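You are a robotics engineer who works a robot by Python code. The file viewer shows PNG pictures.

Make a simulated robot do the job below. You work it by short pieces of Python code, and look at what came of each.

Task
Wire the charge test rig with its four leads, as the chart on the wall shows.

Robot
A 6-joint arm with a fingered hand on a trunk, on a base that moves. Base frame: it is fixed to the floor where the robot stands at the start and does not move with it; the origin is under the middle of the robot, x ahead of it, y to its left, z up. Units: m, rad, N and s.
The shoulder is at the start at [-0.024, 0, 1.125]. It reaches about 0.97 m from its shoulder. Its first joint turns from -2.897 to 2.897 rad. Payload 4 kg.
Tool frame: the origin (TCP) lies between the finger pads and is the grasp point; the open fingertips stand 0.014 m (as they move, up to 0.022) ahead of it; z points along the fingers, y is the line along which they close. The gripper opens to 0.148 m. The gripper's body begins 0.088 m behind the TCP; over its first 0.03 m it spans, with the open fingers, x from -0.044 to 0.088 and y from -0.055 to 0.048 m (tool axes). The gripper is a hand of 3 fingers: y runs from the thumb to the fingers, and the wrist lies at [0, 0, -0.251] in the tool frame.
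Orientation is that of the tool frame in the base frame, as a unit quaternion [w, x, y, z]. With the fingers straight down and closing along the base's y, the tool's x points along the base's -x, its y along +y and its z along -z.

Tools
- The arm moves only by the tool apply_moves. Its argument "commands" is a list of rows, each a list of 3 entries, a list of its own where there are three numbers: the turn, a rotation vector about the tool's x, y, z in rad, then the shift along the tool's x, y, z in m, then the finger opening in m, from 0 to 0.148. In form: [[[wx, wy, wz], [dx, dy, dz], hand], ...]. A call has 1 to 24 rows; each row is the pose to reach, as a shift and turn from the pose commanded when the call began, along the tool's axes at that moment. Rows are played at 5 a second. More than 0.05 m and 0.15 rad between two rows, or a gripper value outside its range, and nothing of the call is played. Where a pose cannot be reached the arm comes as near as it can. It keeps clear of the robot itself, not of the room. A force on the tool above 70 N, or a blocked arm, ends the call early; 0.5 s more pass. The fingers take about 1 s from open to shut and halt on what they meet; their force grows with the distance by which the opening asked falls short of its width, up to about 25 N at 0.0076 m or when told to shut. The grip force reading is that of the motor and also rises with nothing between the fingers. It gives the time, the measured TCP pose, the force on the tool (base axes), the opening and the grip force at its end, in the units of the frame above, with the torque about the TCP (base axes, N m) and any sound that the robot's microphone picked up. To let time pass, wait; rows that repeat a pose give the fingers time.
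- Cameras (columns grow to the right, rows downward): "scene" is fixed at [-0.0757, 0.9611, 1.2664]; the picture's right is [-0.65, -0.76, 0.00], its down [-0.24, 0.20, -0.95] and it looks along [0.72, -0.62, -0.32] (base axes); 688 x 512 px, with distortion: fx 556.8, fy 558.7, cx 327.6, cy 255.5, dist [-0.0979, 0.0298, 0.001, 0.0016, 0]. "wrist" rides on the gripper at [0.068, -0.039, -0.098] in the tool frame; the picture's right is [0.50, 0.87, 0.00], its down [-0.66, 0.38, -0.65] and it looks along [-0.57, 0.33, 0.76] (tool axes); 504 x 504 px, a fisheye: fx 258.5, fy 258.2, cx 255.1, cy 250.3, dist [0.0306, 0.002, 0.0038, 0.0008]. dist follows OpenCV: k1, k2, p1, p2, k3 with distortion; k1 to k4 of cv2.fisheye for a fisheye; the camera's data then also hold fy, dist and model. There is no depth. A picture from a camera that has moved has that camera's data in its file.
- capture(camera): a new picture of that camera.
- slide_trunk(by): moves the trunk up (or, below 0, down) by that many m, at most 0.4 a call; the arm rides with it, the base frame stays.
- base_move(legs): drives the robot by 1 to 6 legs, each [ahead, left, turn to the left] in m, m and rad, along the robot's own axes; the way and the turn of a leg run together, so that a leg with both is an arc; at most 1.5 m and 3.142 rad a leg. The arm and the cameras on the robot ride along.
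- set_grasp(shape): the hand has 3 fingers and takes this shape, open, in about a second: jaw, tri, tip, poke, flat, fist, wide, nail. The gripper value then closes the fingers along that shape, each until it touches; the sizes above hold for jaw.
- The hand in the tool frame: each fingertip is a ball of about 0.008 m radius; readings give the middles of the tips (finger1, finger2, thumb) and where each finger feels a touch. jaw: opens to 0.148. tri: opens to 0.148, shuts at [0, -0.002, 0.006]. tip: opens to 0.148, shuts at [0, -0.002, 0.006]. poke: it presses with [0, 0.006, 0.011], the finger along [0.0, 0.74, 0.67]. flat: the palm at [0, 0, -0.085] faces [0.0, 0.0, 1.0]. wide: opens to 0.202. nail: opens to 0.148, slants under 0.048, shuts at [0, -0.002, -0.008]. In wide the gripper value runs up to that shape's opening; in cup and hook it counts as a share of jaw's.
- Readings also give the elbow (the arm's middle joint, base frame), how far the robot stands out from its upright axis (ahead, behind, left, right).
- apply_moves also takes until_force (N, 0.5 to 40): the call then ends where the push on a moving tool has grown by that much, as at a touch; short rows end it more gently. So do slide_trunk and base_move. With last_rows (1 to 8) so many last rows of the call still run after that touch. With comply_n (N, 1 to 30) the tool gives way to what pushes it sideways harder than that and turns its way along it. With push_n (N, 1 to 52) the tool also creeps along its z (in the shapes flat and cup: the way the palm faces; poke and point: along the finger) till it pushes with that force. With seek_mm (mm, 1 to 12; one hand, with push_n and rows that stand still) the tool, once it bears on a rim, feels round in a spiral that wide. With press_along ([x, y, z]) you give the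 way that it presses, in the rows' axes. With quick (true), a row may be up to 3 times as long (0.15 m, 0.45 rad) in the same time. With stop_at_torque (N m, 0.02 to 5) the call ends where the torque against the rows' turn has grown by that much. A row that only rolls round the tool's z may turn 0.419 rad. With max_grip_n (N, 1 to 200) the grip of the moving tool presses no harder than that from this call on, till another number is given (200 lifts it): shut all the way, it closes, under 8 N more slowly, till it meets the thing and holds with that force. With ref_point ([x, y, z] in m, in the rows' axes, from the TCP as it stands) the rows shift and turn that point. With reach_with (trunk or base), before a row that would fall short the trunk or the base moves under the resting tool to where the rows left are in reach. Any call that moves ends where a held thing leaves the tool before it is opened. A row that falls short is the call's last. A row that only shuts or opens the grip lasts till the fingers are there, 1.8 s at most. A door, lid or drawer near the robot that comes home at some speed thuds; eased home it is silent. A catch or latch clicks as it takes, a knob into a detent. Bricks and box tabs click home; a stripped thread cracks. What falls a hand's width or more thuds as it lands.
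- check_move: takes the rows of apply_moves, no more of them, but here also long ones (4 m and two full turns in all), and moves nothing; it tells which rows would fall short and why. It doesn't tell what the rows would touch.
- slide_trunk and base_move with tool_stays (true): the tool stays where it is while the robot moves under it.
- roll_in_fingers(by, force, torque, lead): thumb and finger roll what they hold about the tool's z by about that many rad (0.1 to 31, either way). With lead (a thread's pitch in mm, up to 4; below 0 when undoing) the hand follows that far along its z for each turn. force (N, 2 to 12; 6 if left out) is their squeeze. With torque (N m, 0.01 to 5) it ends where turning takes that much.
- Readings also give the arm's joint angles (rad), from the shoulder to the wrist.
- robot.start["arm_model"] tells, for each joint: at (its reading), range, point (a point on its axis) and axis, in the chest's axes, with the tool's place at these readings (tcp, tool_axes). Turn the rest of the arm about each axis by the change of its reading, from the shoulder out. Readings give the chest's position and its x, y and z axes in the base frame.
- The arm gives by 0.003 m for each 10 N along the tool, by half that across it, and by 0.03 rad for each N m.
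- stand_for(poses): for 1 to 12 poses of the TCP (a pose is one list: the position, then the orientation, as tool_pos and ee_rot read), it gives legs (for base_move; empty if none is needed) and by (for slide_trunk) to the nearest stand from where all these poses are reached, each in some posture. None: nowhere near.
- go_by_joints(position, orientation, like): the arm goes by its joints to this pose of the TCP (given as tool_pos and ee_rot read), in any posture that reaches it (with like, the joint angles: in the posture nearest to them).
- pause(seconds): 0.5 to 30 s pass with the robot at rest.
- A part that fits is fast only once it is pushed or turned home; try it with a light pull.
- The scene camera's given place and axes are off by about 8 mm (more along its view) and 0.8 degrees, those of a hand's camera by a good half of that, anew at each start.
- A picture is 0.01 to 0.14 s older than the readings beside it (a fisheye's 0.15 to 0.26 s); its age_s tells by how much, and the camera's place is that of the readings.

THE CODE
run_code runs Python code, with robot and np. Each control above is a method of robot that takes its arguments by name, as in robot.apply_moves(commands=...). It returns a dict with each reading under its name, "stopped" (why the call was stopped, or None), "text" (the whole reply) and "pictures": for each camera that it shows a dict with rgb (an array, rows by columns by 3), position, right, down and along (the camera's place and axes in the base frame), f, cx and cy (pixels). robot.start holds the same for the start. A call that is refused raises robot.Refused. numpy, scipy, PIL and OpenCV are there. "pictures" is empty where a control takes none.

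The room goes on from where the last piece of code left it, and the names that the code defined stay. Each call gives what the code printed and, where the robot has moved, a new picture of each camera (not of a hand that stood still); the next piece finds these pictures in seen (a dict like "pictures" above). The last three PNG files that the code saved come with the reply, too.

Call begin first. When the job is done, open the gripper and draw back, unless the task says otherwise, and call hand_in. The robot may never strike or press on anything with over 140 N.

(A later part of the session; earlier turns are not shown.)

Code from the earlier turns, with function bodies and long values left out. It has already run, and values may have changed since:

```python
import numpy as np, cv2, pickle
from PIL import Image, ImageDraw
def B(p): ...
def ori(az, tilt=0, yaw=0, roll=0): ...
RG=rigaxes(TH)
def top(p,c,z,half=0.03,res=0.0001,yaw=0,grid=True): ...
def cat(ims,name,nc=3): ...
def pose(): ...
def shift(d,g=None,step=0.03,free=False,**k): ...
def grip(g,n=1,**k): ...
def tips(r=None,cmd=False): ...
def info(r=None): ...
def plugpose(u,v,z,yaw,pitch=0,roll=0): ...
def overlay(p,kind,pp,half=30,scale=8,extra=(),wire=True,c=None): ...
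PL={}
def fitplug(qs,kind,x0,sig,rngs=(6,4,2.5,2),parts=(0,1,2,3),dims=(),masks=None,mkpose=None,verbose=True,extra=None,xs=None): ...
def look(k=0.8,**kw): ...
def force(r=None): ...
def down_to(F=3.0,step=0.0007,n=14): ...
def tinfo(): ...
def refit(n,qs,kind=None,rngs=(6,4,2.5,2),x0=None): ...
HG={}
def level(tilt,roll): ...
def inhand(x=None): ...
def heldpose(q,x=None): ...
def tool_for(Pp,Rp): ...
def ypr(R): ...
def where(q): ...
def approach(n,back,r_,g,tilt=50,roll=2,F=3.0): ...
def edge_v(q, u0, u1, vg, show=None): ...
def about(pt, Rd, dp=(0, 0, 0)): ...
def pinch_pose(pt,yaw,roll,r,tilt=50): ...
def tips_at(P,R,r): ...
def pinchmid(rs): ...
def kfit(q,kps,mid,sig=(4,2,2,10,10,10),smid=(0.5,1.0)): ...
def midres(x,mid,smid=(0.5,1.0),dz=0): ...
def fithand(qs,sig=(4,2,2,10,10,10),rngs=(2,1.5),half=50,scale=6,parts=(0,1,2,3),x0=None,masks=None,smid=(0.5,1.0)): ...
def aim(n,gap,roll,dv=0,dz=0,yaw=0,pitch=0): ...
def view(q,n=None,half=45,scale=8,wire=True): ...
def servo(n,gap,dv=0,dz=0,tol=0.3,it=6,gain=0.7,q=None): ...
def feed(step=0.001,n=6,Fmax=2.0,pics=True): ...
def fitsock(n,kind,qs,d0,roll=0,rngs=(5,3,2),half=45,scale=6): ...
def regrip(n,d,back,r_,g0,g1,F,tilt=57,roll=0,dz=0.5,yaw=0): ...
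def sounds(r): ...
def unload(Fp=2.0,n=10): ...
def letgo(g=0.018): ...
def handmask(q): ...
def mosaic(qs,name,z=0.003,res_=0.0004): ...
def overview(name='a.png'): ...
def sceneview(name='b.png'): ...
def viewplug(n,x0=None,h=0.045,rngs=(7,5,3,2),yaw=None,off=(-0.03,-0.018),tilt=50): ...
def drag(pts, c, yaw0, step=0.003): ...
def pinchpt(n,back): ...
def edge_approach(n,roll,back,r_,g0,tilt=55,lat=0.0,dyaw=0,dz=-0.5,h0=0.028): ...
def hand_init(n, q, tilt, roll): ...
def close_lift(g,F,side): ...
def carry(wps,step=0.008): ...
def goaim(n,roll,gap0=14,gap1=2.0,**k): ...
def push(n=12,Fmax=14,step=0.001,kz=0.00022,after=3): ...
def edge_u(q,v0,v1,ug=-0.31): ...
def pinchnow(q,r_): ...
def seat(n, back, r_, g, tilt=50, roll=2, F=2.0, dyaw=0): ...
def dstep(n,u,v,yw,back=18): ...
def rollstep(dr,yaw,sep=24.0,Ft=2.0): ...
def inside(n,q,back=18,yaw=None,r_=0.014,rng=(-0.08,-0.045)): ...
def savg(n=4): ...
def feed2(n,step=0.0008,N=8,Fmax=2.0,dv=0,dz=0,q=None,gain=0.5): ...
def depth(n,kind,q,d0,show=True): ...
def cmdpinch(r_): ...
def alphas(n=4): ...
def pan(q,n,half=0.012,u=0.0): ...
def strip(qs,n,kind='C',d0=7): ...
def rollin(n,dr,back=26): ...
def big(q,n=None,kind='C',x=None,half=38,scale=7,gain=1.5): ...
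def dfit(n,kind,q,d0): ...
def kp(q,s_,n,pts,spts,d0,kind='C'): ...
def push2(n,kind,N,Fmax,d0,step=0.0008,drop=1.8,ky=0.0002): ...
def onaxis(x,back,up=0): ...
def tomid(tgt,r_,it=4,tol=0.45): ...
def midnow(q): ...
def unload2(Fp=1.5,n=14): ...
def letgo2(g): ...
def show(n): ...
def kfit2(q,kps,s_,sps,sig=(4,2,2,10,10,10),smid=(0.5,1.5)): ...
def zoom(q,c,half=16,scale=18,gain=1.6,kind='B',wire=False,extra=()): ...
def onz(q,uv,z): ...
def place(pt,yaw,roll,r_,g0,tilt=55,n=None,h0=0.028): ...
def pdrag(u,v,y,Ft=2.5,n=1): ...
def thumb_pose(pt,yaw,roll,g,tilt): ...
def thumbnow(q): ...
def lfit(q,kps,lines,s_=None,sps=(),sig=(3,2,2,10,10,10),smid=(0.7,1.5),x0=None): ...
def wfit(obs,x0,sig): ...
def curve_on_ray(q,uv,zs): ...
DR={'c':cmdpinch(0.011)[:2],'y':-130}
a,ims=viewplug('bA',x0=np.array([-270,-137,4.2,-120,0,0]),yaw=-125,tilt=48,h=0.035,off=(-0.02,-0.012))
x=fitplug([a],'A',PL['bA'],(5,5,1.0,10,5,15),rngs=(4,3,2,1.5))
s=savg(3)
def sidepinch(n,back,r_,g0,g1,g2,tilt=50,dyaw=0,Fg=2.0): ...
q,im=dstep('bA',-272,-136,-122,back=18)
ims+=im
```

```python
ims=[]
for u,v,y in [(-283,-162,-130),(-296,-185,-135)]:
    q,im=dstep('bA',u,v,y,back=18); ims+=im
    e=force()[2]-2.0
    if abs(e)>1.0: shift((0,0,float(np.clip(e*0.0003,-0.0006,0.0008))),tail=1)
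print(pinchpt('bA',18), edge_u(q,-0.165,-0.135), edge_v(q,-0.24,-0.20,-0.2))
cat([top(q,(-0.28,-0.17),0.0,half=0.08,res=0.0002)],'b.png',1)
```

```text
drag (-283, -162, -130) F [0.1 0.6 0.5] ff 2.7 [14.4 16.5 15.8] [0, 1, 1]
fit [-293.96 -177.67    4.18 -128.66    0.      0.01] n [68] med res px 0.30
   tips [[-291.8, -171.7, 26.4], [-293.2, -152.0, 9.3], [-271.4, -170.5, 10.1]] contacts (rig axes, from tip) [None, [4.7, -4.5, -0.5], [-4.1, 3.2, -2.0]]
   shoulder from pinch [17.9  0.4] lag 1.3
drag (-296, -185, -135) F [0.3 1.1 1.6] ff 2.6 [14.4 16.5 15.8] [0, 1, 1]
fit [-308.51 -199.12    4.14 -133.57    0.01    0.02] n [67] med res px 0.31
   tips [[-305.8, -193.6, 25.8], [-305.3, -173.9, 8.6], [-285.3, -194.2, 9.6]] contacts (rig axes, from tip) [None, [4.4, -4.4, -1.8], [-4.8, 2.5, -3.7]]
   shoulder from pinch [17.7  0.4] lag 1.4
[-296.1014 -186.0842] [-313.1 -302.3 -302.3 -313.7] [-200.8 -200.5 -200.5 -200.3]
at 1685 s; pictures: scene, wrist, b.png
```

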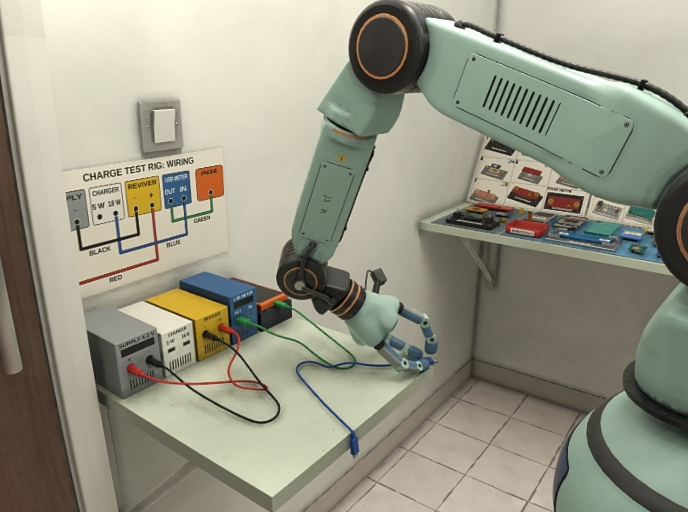

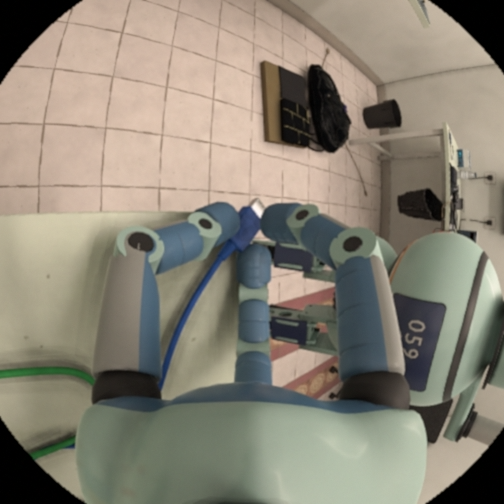

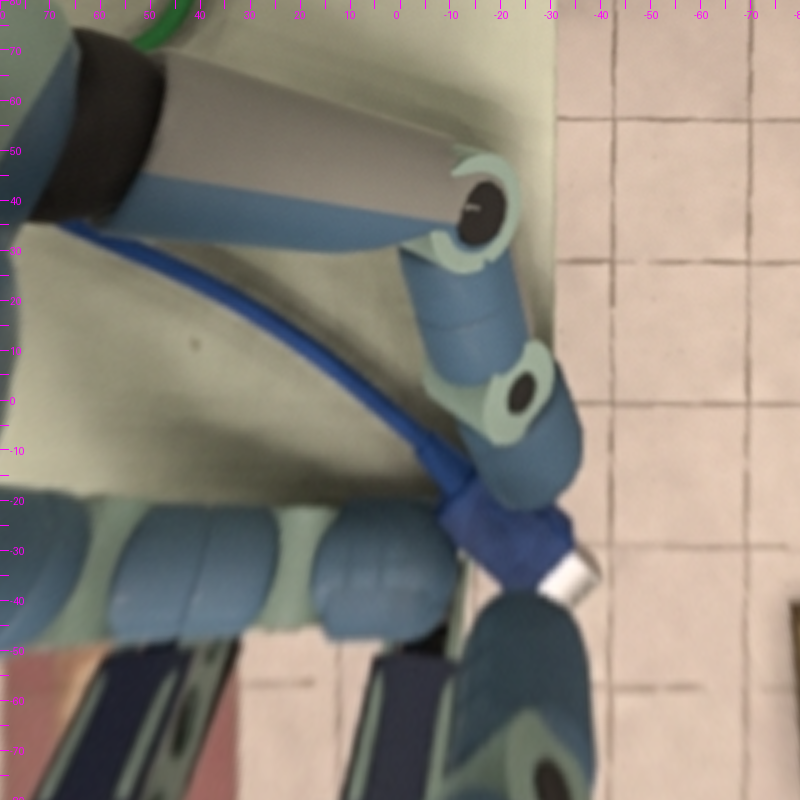

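```python
q,im=dstep('bA',-307.3,-196.0,-136,back=18)
print(pinchpt('bA',18), edge_v(q,-0.24,-0.20,-0.2)); s=savg(5)
cn=B((-0.3108,-0.2,0))
cat([top(q,(-0.30,-0.19),0.0,half=0.036,res=0.0001),overlay(s,'A',plugpose(*PL['bA']),half=30,scale=12,extra=[cn,B((-0.3108,-0.15,0)),B((-0.3108,-0.2,-0.02))])],'b.png',2)
```

```text
drag (-307.3, -196.0, -136) F [1.  0.9 1.5] ff 2.2 [14.4 15.4 15.8] [0, 1, 1]
fit [-319.08 -210.01    4.14 -133.69    0.01    0.02] n [67] med res px 0.31
   tips [[-316.8, -205.2, 25.8], [-316.1, -186.2, 9.8], [-296.3, -206.1, 9.6]] contacts (rig axes, from tip) [None, [4.6, -3.2, -1.5], [-4.9, 4.1, -1.4]]
   shoulder from pinch [17.4  0.4] lag 2.3
[-306.6505 -196.996 ] [-200.5 -200.5 -202.5 -200.8]
at 1686 s; pictures: scene, wrist, b.png
```

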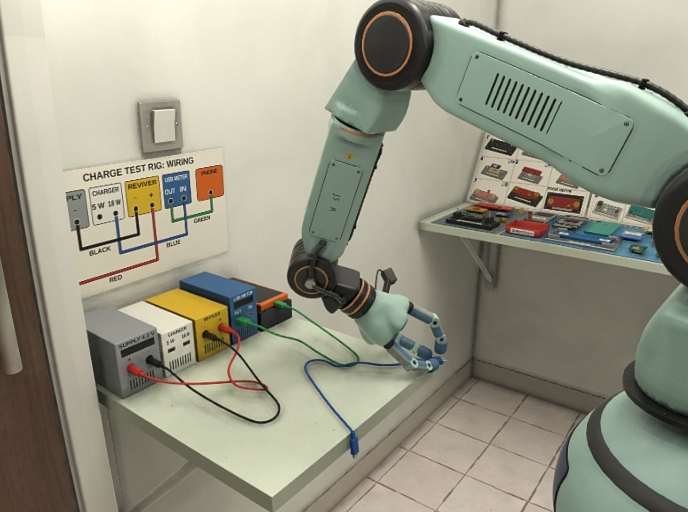

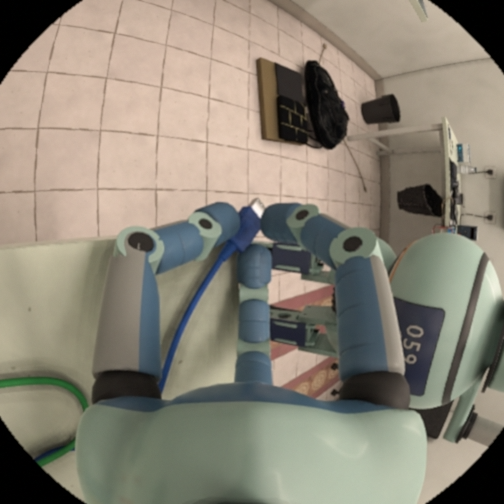

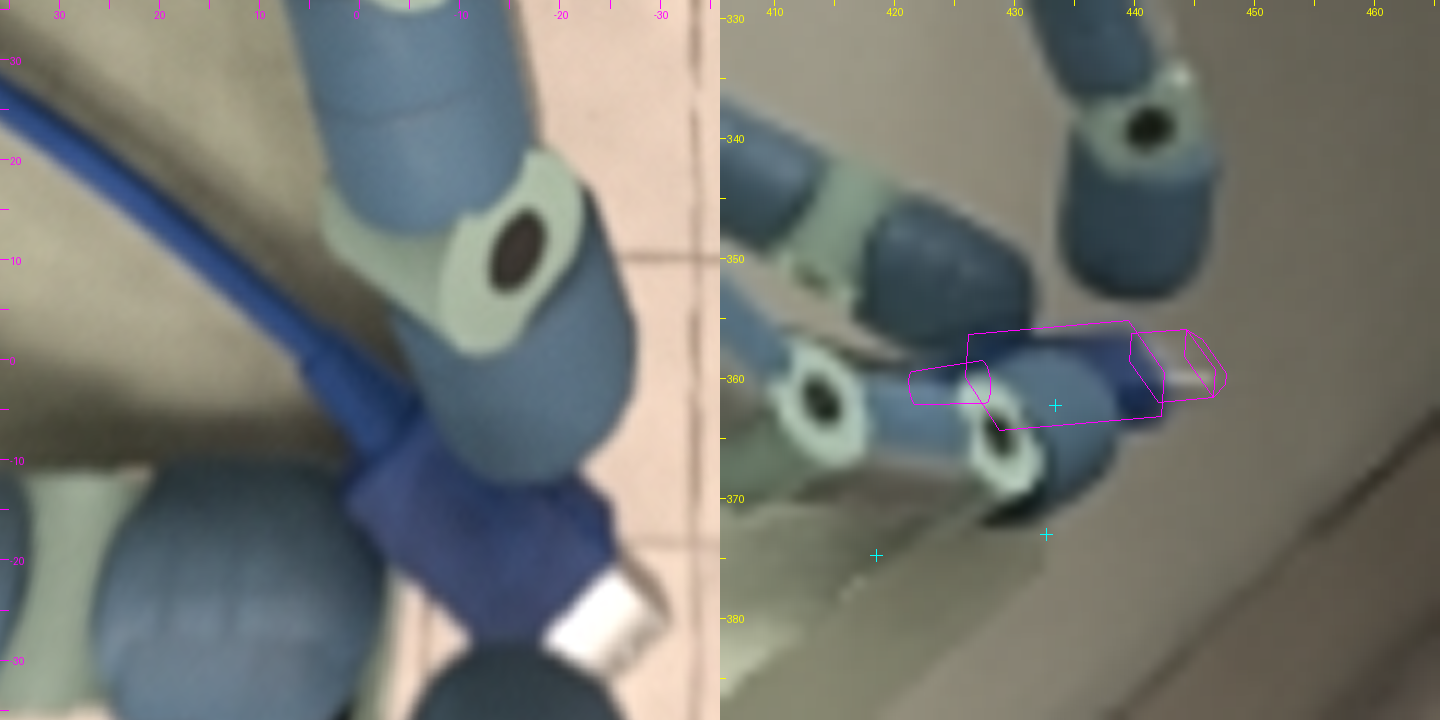

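```python
r=shift((-0.0009,-0.0004,0),tail=2)
r=grip(0.0155,3,max_grip_n=1.2); info(); tinfo()
ims=[]
for i in range(7):
    r=shift((0,0,-0.001),tail=3); info(); tinfo()
    q=look(k=0,verbose=False)
    if i%2==0: ims.append(zoom(q,(246,230),half=40,scale=5,gain=1.4,kind='A'))
    zt=tips()[1:,2].mean()
    if force()[2]>5 or zt<5.6: break
s=savg(3); ims.append(overlay(s,'A',plugpose(*PL['bA']),half=20,scale=10))
print(tips())
cat(ims,'a.png',5)
```

```text
cmd [-308.8 -196.5   17.8] meas [-306.9 -196.4   18. ] F [0.3 0.7 2.2] w 0.0184 ff 1.3 r [14.7 17.1 16. ] z [5.  5.8 6.1]
    touch: [-, [-0.0112, 0.0028, 0.0059], [-0.003, -0.0113, 0.0062]]
   tips [[-316.1, -205.9, 26.1], [-316.4, -185.3, 7.4], [-296.7, -206.5, 8.7]] contacts (rig axes, from tip) [None, [4.8, -5.0, 0.1], [-3.8, 4.3, -0.7]]
cmd [-308.8 -196.5   16.8] meas [-307.  -195.4   16.8] F [0.2 0.2 1.9] w 0.0181 ff 1.4 r [14.7 17.1 16.9] z [5.  5.8 5.5]
    touch: [-, [-0.0107, 0.0034, 0.0056], [-0.003, -0.011, 0.0048]]
   tips [[-316.2, -204.9, 24.9], [-316.5, -184.3, 6.2], [-295.6, -204.9, 7.0]] contacts (rig axes, from tip) [None, [4.5, -5.0, 0.8], [-4.4, 4.5, 0.9]]
[[-0.3162 -0.2049  0.0249]
 [-0.3165 -0.1843  0.0062]
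 [-0.2956 -0.2049  0.007 ]]
at 1689 s; pictures: scene, wrist, a.png
```

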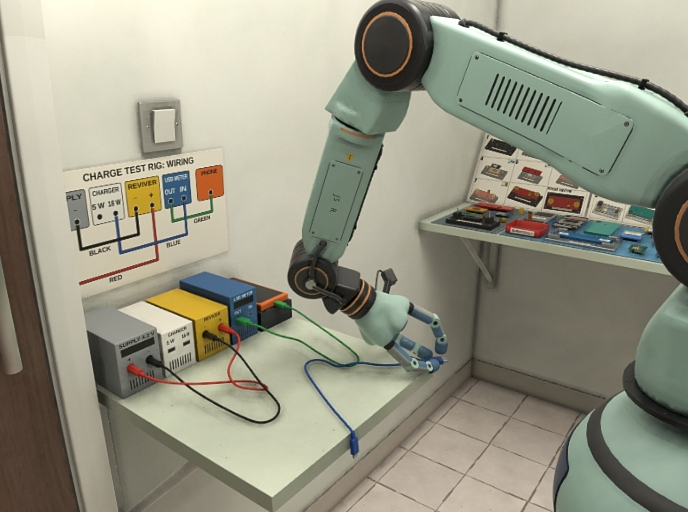

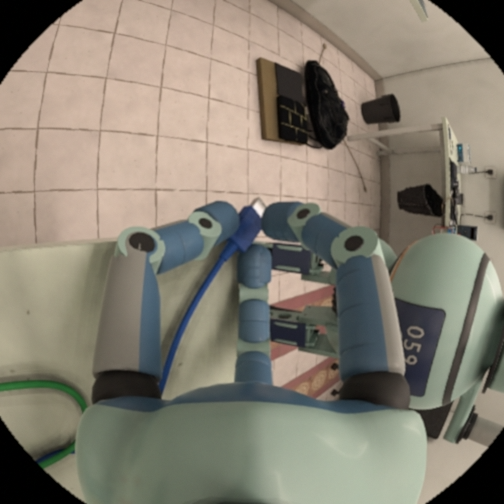

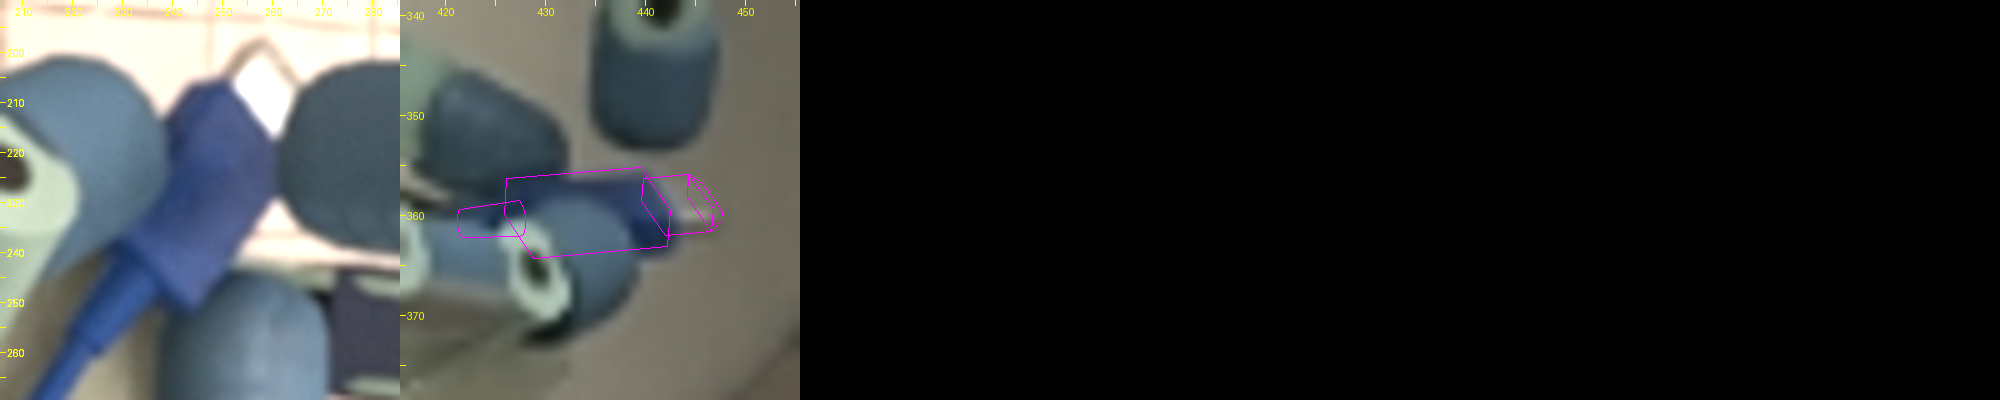

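```python
ims=[]
for i in range(4):
    r=shift((0,0,-0.0008),tail=3); info(); tinfo()
    zt=tips()[1:,2].mean()*1000
    if force()[2]>4.5 or zt<5.3: break
q=look(k=0,verbose=False); s=savg(3)
x=fitplug([q],'A',PL['bA'],(3,3,0.7,6,4,4),rngs=(3,2,1.5))
ims=[overlay(q,'A',plugpose(*x),half=40,scale=8),overlay(s,'A',plugpose(*x),half=20,scale=16)]
cat(ims,'a.png',2)
```

```text
cmd [-308.8 -196.5   16. ] meas [-306.9 -196.2   16.7] F [-0.   0.1  2.1] w 0.0181 ff 1.4 r [14.7 17.1 16.9] z [5.  5.8 5.5]
    touch: [-, [-0.0116, 0.0023, 0.0062], [-0.0032, -0.0108, 0.0062]]
   tips [[-316.2, -205.7, 24.8], [-316.5, -185.1, 6.1], [-295.6, -205.7, 6.9]] contacts (rig axes, from tip) [None, [5.1, -5.1, -0.5], [-5.3, 4.0, -0.1]]
cmd [-308.8 -196.5   15.2] meas [-306.9 -196.2   16.7] F [ 0.  -0.1  1.8] w 0.0179 ff 1.5 r [16.1 17.1 16.9] z [5.7 5.8 5.5]
    touch: [-, [-0.0103, 0.0032, 0.0056], [-0.0029, -0.0108, 0.0061]]
   tips [[-317.6, -206.4, 25.4], [-316.5, -185.1, 6.1], [-295.6, -205.7, 6.9]] contacts (rig axes, from tip) [None, [4.6, -5.4, 1.0], [-5.3, 3.8, 0.2]]
cmd [-308.8 -196.5   14.4] meas [-306.9 -196.1   16.2] F [-0.3  0.2  2.5] w 0.0179 ff 1.5 r [16.1 15.3 16.9] z [5.7 5.  5.5]
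    touch: [-, [-0.0102, 0.0036, 0.0049], [-0.0033, -0.0107, 0.0057]]
   tips [[-317.5, -206.3, 24.8], [-315.8, -186.1, 7.3], [-295.6, -205.6, 6.3]] contacts (rig axes, from tip) [None, [4.0, -3.8, 0.0], [-5.1, 4.4, 0.2]]
cmd [-308.8 -196.5   13.6] meas [-306.6 -196.6   15.9] F [0.4 0.1 2.6] w 0.0179 ff 1.4 r [16.1 15.3 16.9] z [5.7 5.  5.5]
    touch: [-, [-0.0105, 0.0033, 0.0055], [-0.0023, -0.0115, 0.006]]
   tips [[-317.2, -206.8, 24.5], [-315.5, -186.6, 7.0], [-295.2, -206.0, 6.1]] contacts (rig axes, from tip) [None, [4.0, -4.0, -0.7], [-4.7, 3.2, 0.4]]
fit [-320.41 -210.39    4.11 -133.73   -0.42    0.87] n [75] med res px 0.15
at 1692 s; pictures: scene, wrist, a.png
```

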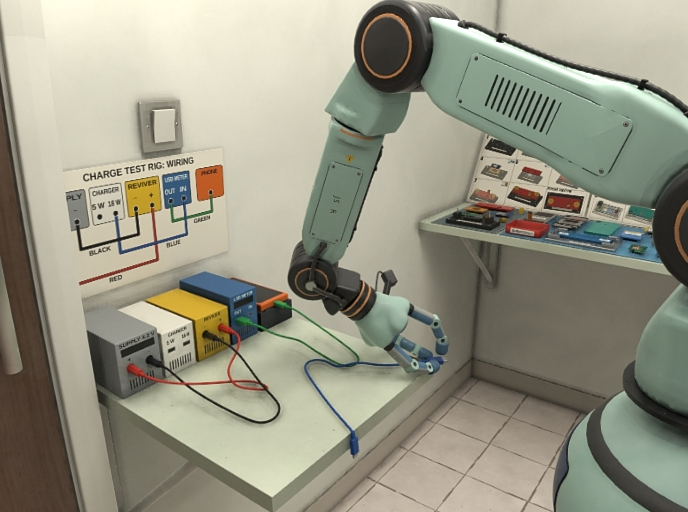

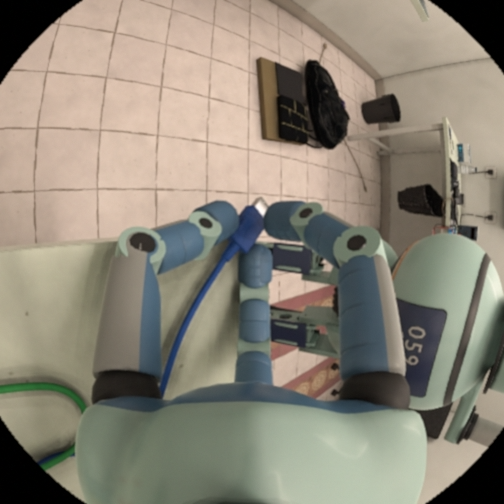

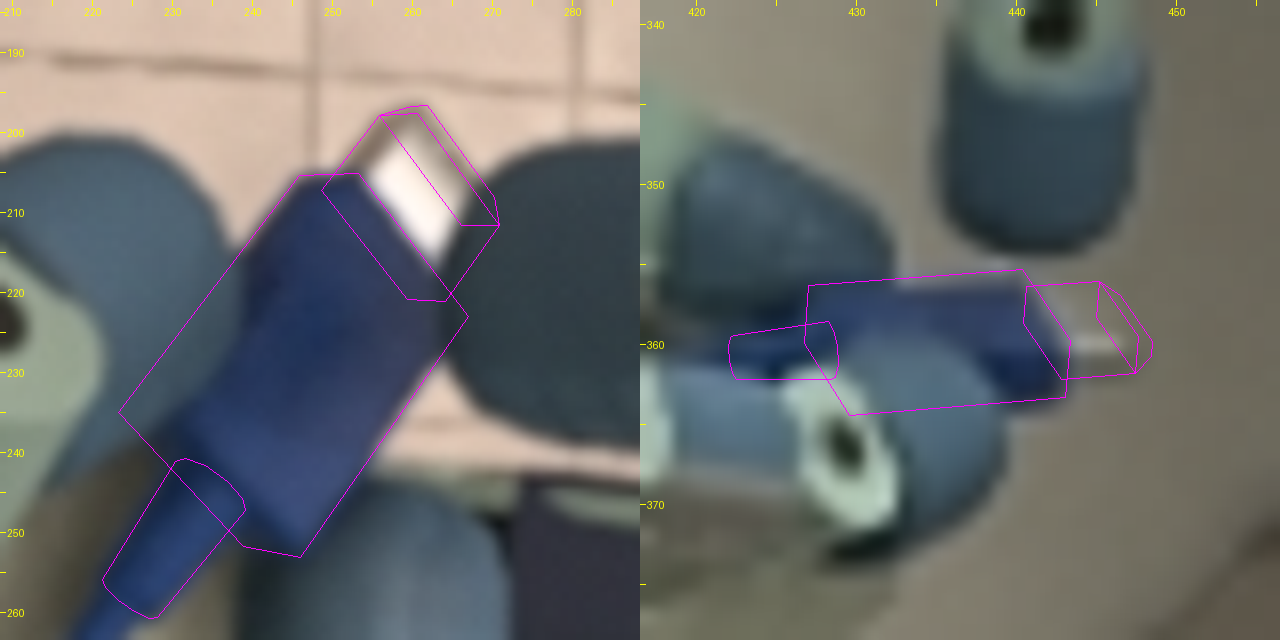

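```python
for i in range(5):
    r=shift((-0.0002,-0.0002,-0.0008),tail=3); info(); tinfo()
    zt=tips()[1:,2].mean()*1000
    if force()[2]>4.5 or zt<5.0: break
q=look(k=0,verbose=False); s=savg(3)
x=fitplug([q],'A',x,(3,3,0.7,6,4,4),rngs=(3,2,1.5))
ims=[overlay(q,'A',plugpose(*x),half=40,scale=8),overlay(s,'A',plugpose(*x),half=20,scale=16)]
cat(ims,'a.png',2)
```

```text
cmd [-309.  -196.7   12.8] meas [-306.5 -196.4   15.7] F [ 0.3 -0.6  3.1] w 0.0179 ff 1.2 r [16.1 15.3 16.9] z [5.7 5.  5.5]
    touch: [-, [-0.0099, 0.003, 0.005], [-0.003, -0.0106, 0.0057]]
   tips [[-317.2, -206.6, 24.3], [-315.5, -186.4, 6.8], [-295.2, -205.8, 5.9]] contacts (rig axes, from tip) [None, [4.4, -4.3, -0.0], [-5.2, 4.2, 0.5]]
cmd [-309.2 -196.9   12. ] meas [-307.8 -194.9   14.1] F [0.3 0.  4.3] w 0.0179 ff 0.9 r [16.1 15.4 16.9] z [5.7 5.  5.5]
    touch: [-, [-0.0317, 0.0124, -0.0061], [-0.0034, -0.0111, 0.0063]]
   tips [[-318.4, -205.1, 22.7], [-317.9, -185.0, 6.3], [-296.4, -204.4, 4.2]] contacts (rig axes, from tip) [None, [5.2, 21.6, -5.5], [-5.1, 4.0, -0.4]]
cmd [-309.4 -197.1   11.2] meas [-307.9 -195.9   12.2] F [-0.3  0.1  4.2] w 0.0179 ff 1.2 r [16.1 15.4 16.9] z [5.7 5.  5.5]
    touch: [-, [-0.0301, 0.012, -0.0084], [-0.0036, -0.0133, 0.005]]
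   tips [[-318.5, -206.1, 20.8], [-318.0, -186.0, 4.4], [-296.5, -205.4, 2.3]] contacts (rig axes, from tip) [None, [6.7, 21.6, -3.1], [-2.6, 3.9, -0.5]]
fit [-320.67 -209.5     3.92 -133.29   -1.09    1.8 ] n [76] med res px 0.17
at 1695 s; pictures: scene, wrist, a.png
```

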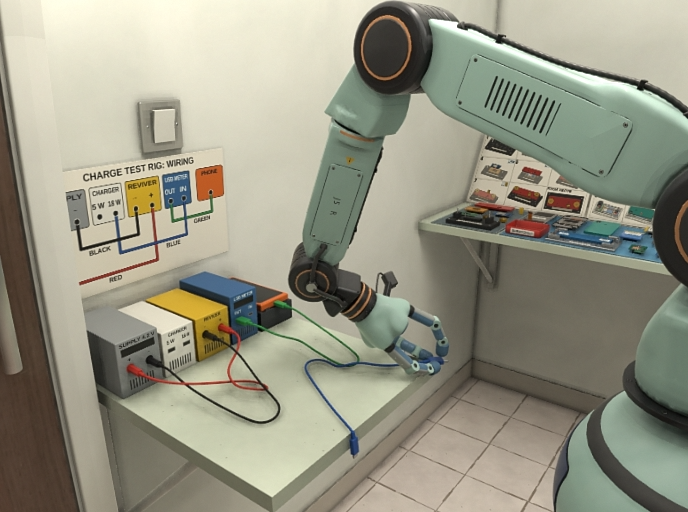

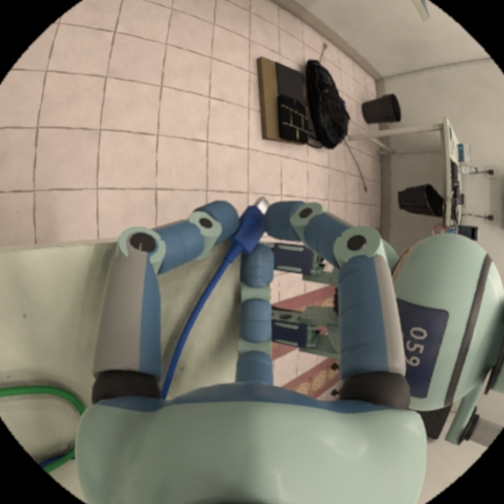

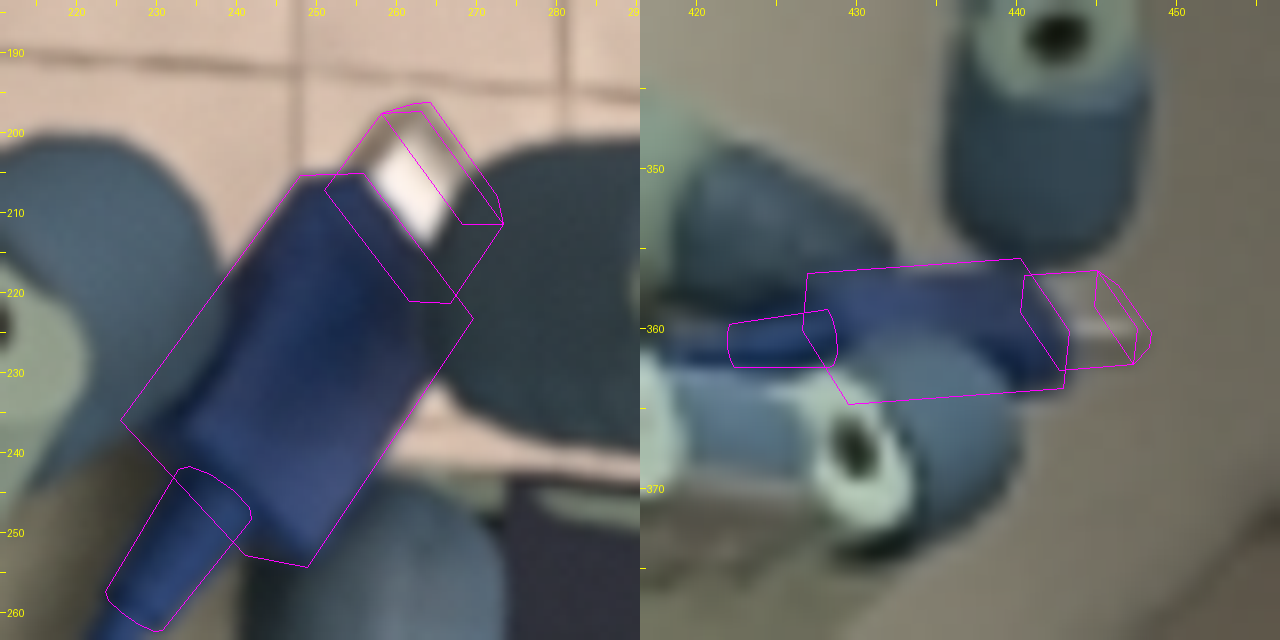

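```python
PL['bA']=x
r=grip(0.010,4,max_grip_n=3.5); info()
hand_init('bA',q,50,0)
r=shift((0,0,0.008),step=0.002,tail=2); info(); tinfo()
r=grip(0.006,4,max_grip_n=6); info(); tinfo()
r=shift((0.012,0.012,0.015),step=0.004,tail=2); info(); tinfo()
q=look(k=0,verbose=False)
ims=fithand([q],rngs=(4,3,2,1.5),sig=(2,2,2,6,8,4),half=40,scale=9)
cat(ims,'a.png',1)
```

```text
cmd [-309.4 -197.1   11.2] meas [-308.1 -195.9   12. ] F [-0.4  0.4  3.5] w 0.0171 ff 3.8 r [11.7 15.4 15.5] z [4.3 5.  5.8]
    touch: [-, [-0.0096, 0.0038, 0.005], [-0.0033, -0.012, 0.0063]]
prior [18.   1.3 -8.5  2.7 -1.  -0.3]
cmd [-309.4 -197.1   19.2] meas [-308.2 -196.4   19.4] F [-0.1 -0.  -0.2] w 0.0177 ff 2.8 r [11.7 16.8 15.5] z [4.3 5.8 5.8]
    touch: [-, [-0.0107, 0.0031, 0.0052], [-0.0045, -0.0111, 0.0055]]
   tips [[-316.4, -203.5, 25.6], [-317.3, -185.5, 8.7], [-298.2, -205.4, 9.7]] contacts (rig axes, from tip) [None, [4.5, -4.7, 1.2], [-3.3, 4.7, -0.8]]
cmd [-309.4 -197.1   19.2] meas [-308.2 -196.4   19.4] F [0.2 0.1 0.2] w 0.0173 ff 2.9 r [11.7 15.5 16.1] z [4.3 6.6 5.3]
    touch: [-, [-0.0118, 0.0032, 0.0051], [-0.0032, -0.011, 0.0058]]
   tips [[-316.4, -203.5, 25.6], [-317.2, -187.1, 8.6], [-297.5, -206.0, 10.4]] contacts (rig axes, from tip) [None, [4.5, -2.3, 0.5], [-4.3, 4.2, -0.8]]
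cmd [-297.4 -185.1   34.2] meas [-295.7 -184.8   34.3] F [-0.2  0.2  0. ] w 0.0184 ff 3.2 r [11.7 15.3 16.8] z [4.3 4.8 6. ]
    touch: [-, [-0.01, 0.0023, 0.0044], [-0.0026, -0.0127, 0.0058]]
   tips [[-303.9, -191.8, 40.4], [-303.8, -174.7, 24.9], [-284.8, -195.2, 24.8]] contacts (rig axes, from tip) [None, [4.5, -4.3, 0.5], [-3.1, 3.9, -0.4]]
fit [17.7   0.3  -9.99 -0.47 -3.51  1.98] n [70] med res px 0.17
   off the pinch middle (left, up) [-0.26  0.64]
at 1700 s; pictures: scene, wrist, a.png
```

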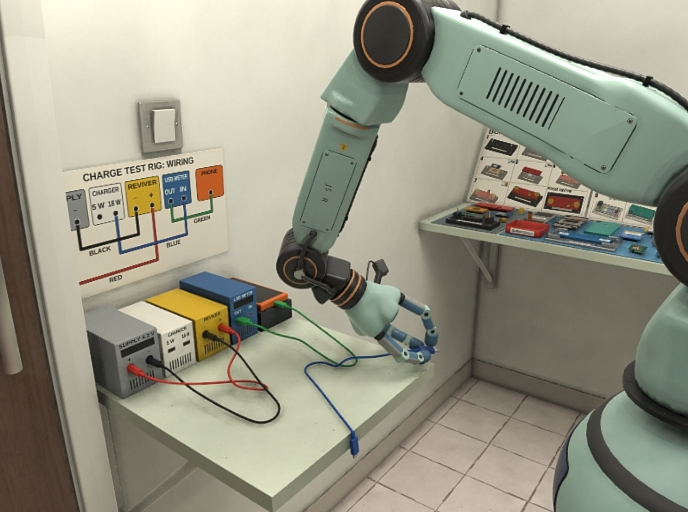

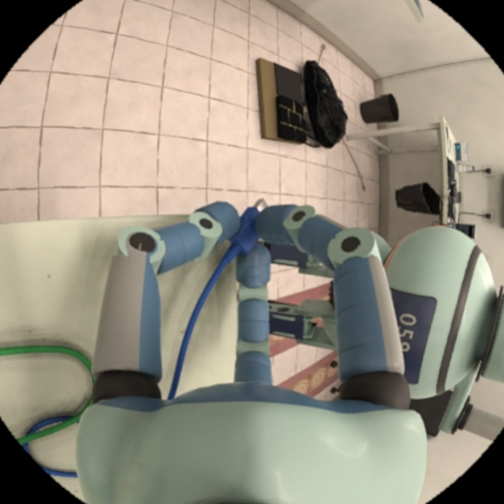

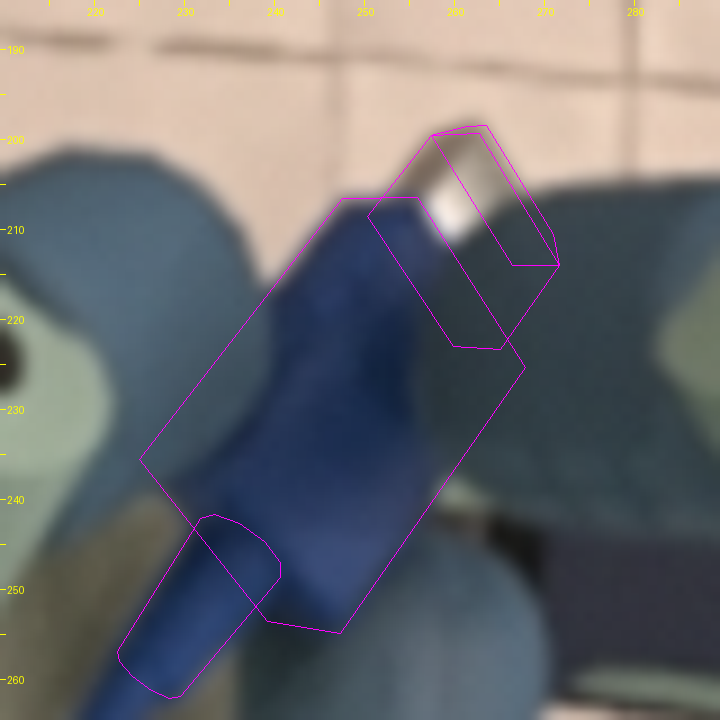

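```python
r=shift((0.02,0.02,-0.002),step=0.006,tail=1)
r=grip(0.002,5,max_grip_n=9); info(); tinfo()
q=look(k=0,verbose=False); HG['x0']=HG['x'].copy()
ims=fithand([q],rngs=(4,3,2,1.5),sig=(2,2,2,6,8,3),half=40,scale=9)
cat(ims,'a.png',1)
s=savg(4); Image.fromarray(s['rgb'][320:410,280:400]).resize((1200,900),Image.BICUBIC).save('b.png')
```

```text
cmd [-277.4 -165.1   32.2] meas [-276.5 -164.1   32.5] F [ 0.1  0.  -0.2] w 0.0167 ff 4.5 r [11.7 15.3 16. ] z [4.3 4.8 6.1]
    touch: [-, [-0.0103, 0.0035, 0.0048], [-0.0032, -0.0119, 0.0057]]
   tips [[-284.7, -171.2, 38.6], [-284.6, -154.0, 23.1], [-266.3, -174.3, 23.2]] contacts (rig axes, from tip) [None, [3.3, -3.8, 0.5], [-3.0, 4.4, -0.7]]
fit [ 18.02   0.29 -10.68  -0.08  -4.02   3.43] n [67] med res px 0.16
   off the pinch middle (left, up) [-0.06  0.01]
at 1703 s; pictures: scene, wrist, a.png, b.png
```

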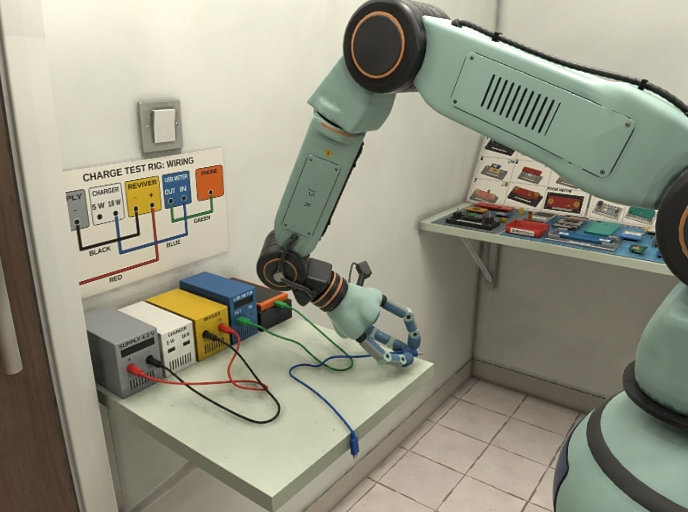

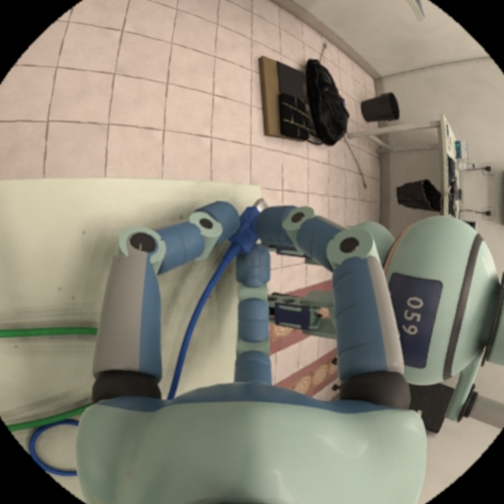

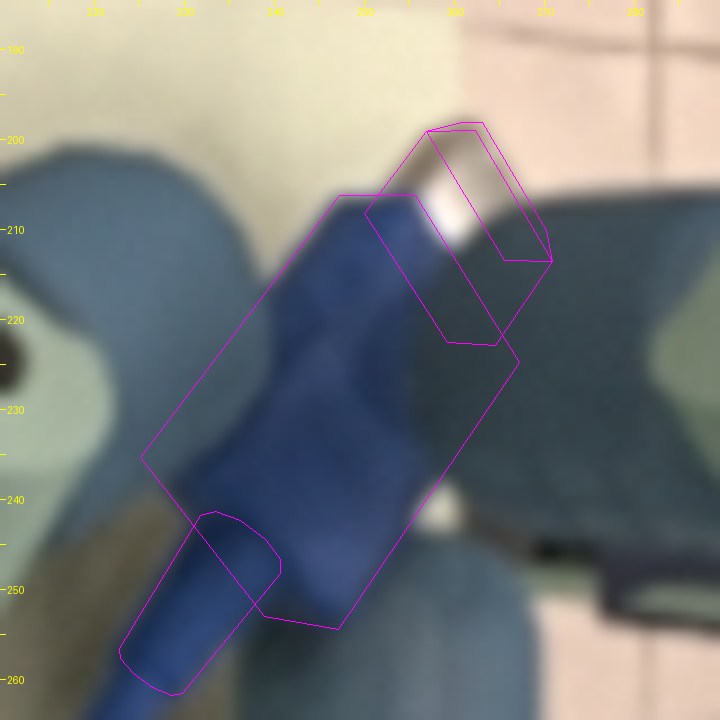

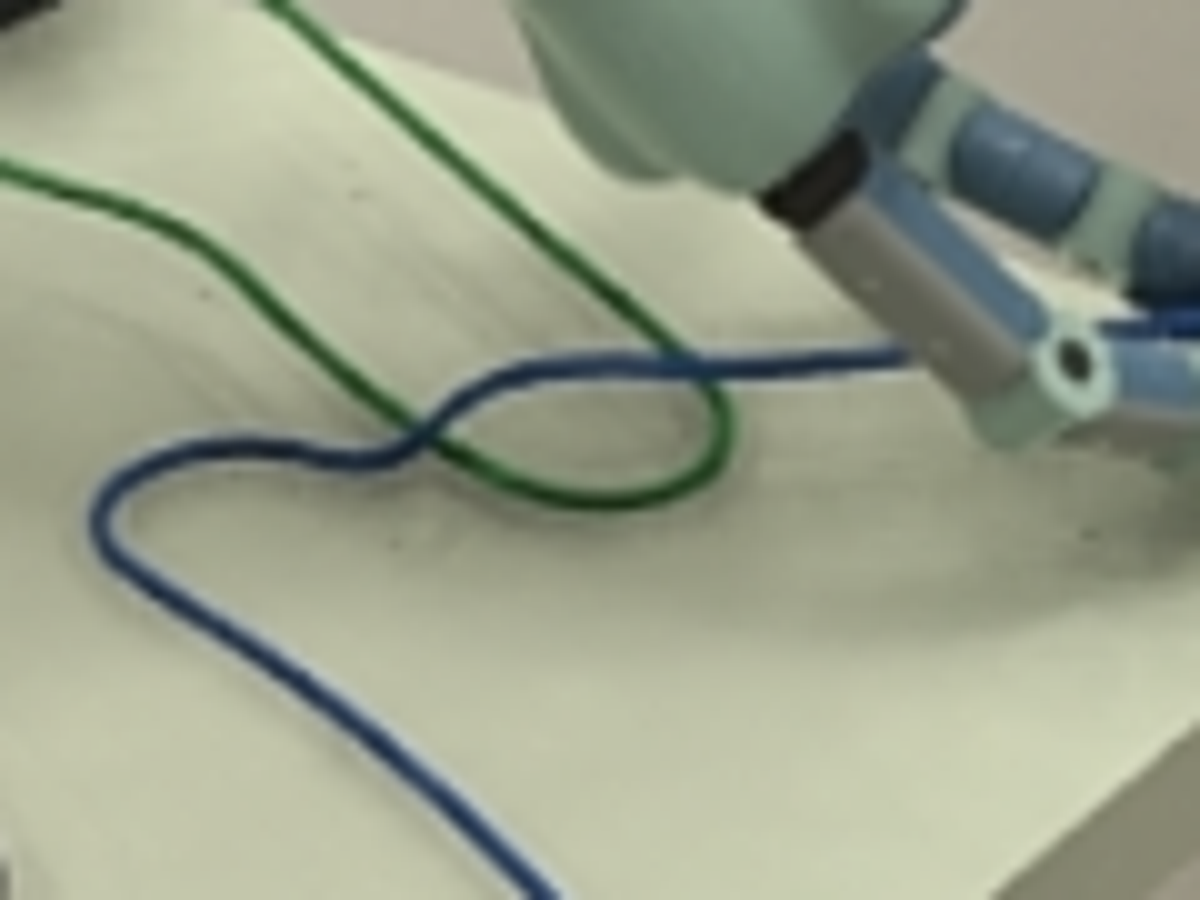

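```python
import inspect
print(HG)
print(PL)
info()
```

```text
{'kind': 'A', 'L': array([[ 0.5567,  0.5   ,  0.6634],
       [ 0.3214, -0.866 ,  0.383 ],
       [ 0.766 ,  0.    , -0.6428]]), 'x0': array([17.7001,  0.2976, -9.9948, -0.4732, -3.5078,  1.9818]), 'x': array([ 18.024 ,   0.2877, -10.685 ,  -0.0796,  -4.0219,   3.431 ])}
{'kL': array([-40.9748, 188.5613,   4.9553,  16.0772,  -0.0178,  -0.0098]), 'kR': array([-318.0937, -111.722 ,    4.8005, -118.0951,   -0.0276,    0.0145]), 'rL': array([-308.083 , -109.8886,    4.9162,  -92.7925,    0.0174,   -0.0035]), 'rR': array([ -62.7774, -198.2248,    4.9643,   -9.2294,    0.0305,   -0.0084]), 'gA': array([ -79.9777, -203.47  ,    4.1525,  -26.9254,   -0.0731,    0.0096]), 'gC': array([ -74.5881, -197.5632,    3.602 ,   -1.7925,   -0.0237,   -0.0008]), 'bA': array([-320.6695, -209.5047,    3.9236, -133.2939,   -1.0876,    1.801 ]), 'bC': array([-286.4386,   19.3745,    3.6317, -170.989 ,   -0.0013,    0.0314])}
cmd [-277.4 -165.1   32.2] meas [-276.5 -164.1   32.5] F [ 0.1  0.  -0.2] w 0.0167 ff 4.5 r [11.7 15.3 16. ] z [4.3 4.8 6.1]
    touch: [-, [-0.0103, 0.0035, 0.0048], [-0.0032, -0.0119, 0.0057]]
at 1703 s; pictures: none, as the robot has not moved
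```

```python
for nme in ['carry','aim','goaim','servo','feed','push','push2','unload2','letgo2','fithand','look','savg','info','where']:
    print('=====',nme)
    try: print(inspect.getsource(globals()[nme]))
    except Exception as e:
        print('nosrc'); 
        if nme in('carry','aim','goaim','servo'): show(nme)
```

```text
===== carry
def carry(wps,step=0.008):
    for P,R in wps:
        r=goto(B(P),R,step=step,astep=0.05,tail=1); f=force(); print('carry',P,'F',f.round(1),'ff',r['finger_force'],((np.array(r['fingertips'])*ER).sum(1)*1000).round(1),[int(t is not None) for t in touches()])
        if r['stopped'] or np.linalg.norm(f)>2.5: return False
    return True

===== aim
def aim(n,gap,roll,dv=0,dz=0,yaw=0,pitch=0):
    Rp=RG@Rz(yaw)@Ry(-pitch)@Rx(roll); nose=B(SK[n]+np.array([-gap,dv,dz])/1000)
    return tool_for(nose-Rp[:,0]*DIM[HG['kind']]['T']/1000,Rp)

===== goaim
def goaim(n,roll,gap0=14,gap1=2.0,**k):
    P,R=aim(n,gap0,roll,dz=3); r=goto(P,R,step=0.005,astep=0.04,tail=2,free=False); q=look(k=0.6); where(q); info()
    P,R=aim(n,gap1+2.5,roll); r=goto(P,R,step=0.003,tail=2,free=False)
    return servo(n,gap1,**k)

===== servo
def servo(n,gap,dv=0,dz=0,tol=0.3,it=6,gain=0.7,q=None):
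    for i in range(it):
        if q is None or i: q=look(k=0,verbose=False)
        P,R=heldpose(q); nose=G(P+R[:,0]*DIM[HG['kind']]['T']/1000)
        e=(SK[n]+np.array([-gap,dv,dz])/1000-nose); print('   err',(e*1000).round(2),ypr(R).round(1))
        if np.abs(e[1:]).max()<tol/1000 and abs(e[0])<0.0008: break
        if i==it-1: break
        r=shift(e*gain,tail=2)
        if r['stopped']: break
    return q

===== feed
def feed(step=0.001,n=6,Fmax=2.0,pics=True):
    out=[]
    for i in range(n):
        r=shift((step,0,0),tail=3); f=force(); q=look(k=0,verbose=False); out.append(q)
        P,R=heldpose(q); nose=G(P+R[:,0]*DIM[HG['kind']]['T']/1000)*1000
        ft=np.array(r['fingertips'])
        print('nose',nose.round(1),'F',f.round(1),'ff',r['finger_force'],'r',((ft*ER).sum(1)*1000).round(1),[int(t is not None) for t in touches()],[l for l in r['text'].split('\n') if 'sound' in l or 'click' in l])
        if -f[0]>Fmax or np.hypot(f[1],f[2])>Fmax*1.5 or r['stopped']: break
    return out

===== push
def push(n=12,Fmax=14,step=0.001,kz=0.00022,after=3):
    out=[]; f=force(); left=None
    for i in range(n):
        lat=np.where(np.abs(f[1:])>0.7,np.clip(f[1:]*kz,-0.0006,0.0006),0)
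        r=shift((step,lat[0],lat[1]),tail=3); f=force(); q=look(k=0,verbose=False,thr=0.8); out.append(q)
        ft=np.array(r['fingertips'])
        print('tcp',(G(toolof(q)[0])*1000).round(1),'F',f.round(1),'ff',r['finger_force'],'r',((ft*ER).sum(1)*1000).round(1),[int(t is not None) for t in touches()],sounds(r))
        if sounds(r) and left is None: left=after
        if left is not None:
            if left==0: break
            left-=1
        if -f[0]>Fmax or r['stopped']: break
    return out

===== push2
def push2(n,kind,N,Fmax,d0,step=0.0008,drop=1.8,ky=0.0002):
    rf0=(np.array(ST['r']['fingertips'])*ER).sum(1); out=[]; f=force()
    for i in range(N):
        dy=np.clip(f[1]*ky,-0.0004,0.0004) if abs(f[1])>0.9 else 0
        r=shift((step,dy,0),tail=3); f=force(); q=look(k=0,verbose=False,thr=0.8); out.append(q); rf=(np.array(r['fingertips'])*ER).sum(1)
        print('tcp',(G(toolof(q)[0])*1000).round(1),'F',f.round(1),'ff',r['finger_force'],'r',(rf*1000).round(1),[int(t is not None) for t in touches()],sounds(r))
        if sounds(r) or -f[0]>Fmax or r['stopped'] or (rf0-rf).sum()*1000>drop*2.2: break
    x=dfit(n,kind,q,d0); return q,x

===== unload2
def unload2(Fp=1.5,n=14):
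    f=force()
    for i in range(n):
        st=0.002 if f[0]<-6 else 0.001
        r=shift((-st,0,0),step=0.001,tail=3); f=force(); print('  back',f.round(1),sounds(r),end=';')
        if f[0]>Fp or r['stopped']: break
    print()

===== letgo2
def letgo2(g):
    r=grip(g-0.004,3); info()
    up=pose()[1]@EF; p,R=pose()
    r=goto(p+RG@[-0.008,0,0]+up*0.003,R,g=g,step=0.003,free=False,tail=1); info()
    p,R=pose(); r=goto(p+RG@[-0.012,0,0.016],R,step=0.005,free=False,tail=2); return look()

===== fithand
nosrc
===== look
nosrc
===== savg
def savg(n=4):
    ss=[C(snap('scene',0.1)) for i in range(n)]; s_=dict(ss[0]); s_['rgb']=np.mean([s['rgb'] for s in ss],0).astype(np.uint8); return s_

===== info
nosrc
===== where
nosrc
at 1703 s; pictures: none, as the robot has not moved
```

```python
W=[((-0.255,-0.135,0.055),ori(30,51,-108,2)),((-0.24,-0.11,0.07),ori(30,52,-80,2)),((-0.19,-0.08,0.085),ori(30,53,-55,2))]
ok=carry([(np.array(p),R) for p,R in W]); print(ok)
q=look(k=0); info(); where(q)
```

```text
carry [-0.255 -0.135  0.055] F [ 0.6 -0.5 -0.3] ff 4.1 [11.1 15.3 16. ] [0, 1, 1]
carry [-0.24 -0.11  0.07] F [ 0.1 -0.6 -0.4] ff 3.9 [11.1 15.8 16. ] [0, 1, 1]
carry [-0.19  -0.08   0.085] F [-0.1  0.7 -0.5] ff 3.9 [11.1 14.9 16. ] [0, 1, 1]
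True
loc 966 0 marks, res 0.00 shift [0. 0. 0.] [0. 0. 0.] tcp [-189.4  -81.    85.1] cmd [-189.7  -80.    85.1]
cmd [-189.7  -80.    85.1] meas [-188.9  -80.1   85.2] F [-0.1  0.7 -0.5] w 0.0173 ff 3.9 r [11.1 14.9 16. ] z [4.6 4.6 6.1]
    touch: [-, [-0.0096, 0.003, 0.0057], [-0.0029, -0.0109, 0.0049]]
   plug shoulder [-178.25  -95.84   75.36] nose [-172.53 -104.04   75.16] yaw/pitch/roll [-55.1  -1.2   5.7]
at 1710 s; pictures: scene, wrist
```

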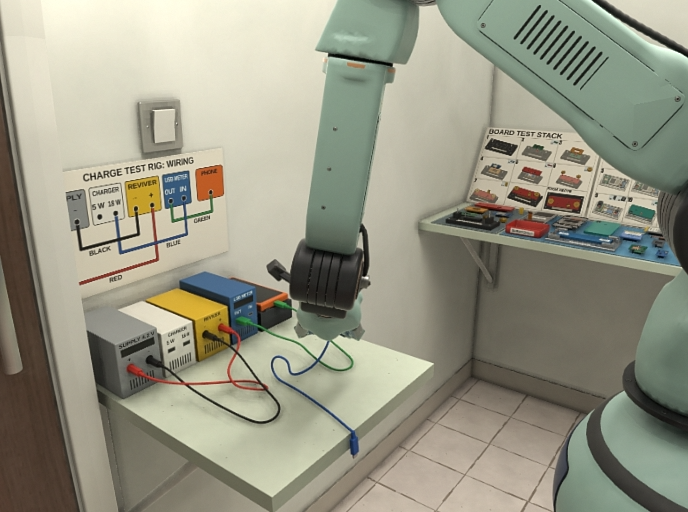

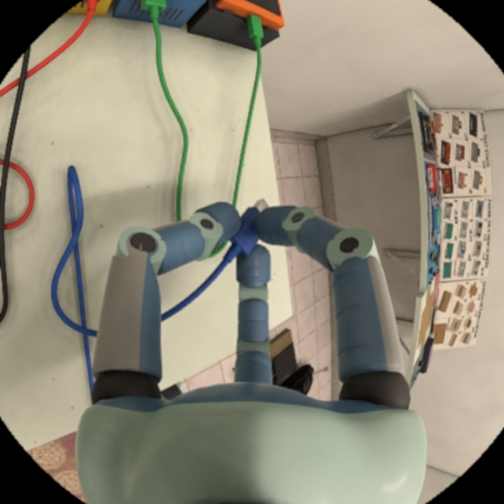

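```python
W=[((-0.14,-0.07,0.10),ori(30,54,-35,2)),((-0.10,-0.045,0.11),ori(30,54,-15,1))]
ok=carry([(np.array(p),R) for p,R in W]); print(ok)
q=look(k=0); info(); where(q)
s_=savg(3)
from PIL import Image
Image.fromarray(s_['rgb'][250:512,80:440]).resize((1080,786),Image.LANCZOS).save('a.png')
```

```text
carry [-0.14 -0.07  0.1 ] F [-0.   0.4 -0.3] ff 4.0 [11.1 14.9 16. ] [0, 1, 1]
carry [-0.1   -0.045  0.11 ] F [-0.3  0.2  0.1] ff 3.5 [11.1 14.9 16. ] [0, 1, 1]
True
loc 967 12 marks, res 0.13 shift [ 0.45 -0.4  -0.16] [ 1.5 -0.3 -3.4] tcp [-100.7  -46.4  110.3] cmd [-100.4  -44.8  109.9]
cmd [-100.4  -44.8  109.9] meas [-101.3  -44.4  109.8] F [-0.3  0.2  0.1] w 0.0172 ff 3.5 r [11.1 14.9 16. ] z [4.6 4.6 6.1]
    touch: [-, [-0.0108, 0.0024, 0.0051], [-0.0034, -0.0105, 0.006]]
   plug shoulder [-82.49 -50.92 100.86] nose [-72.85 -53.58 100.83] yaw/pitch/roll [-15.4  -0.1   4.6]
at 1714 s; pictures: scene, wrist, a.png
```

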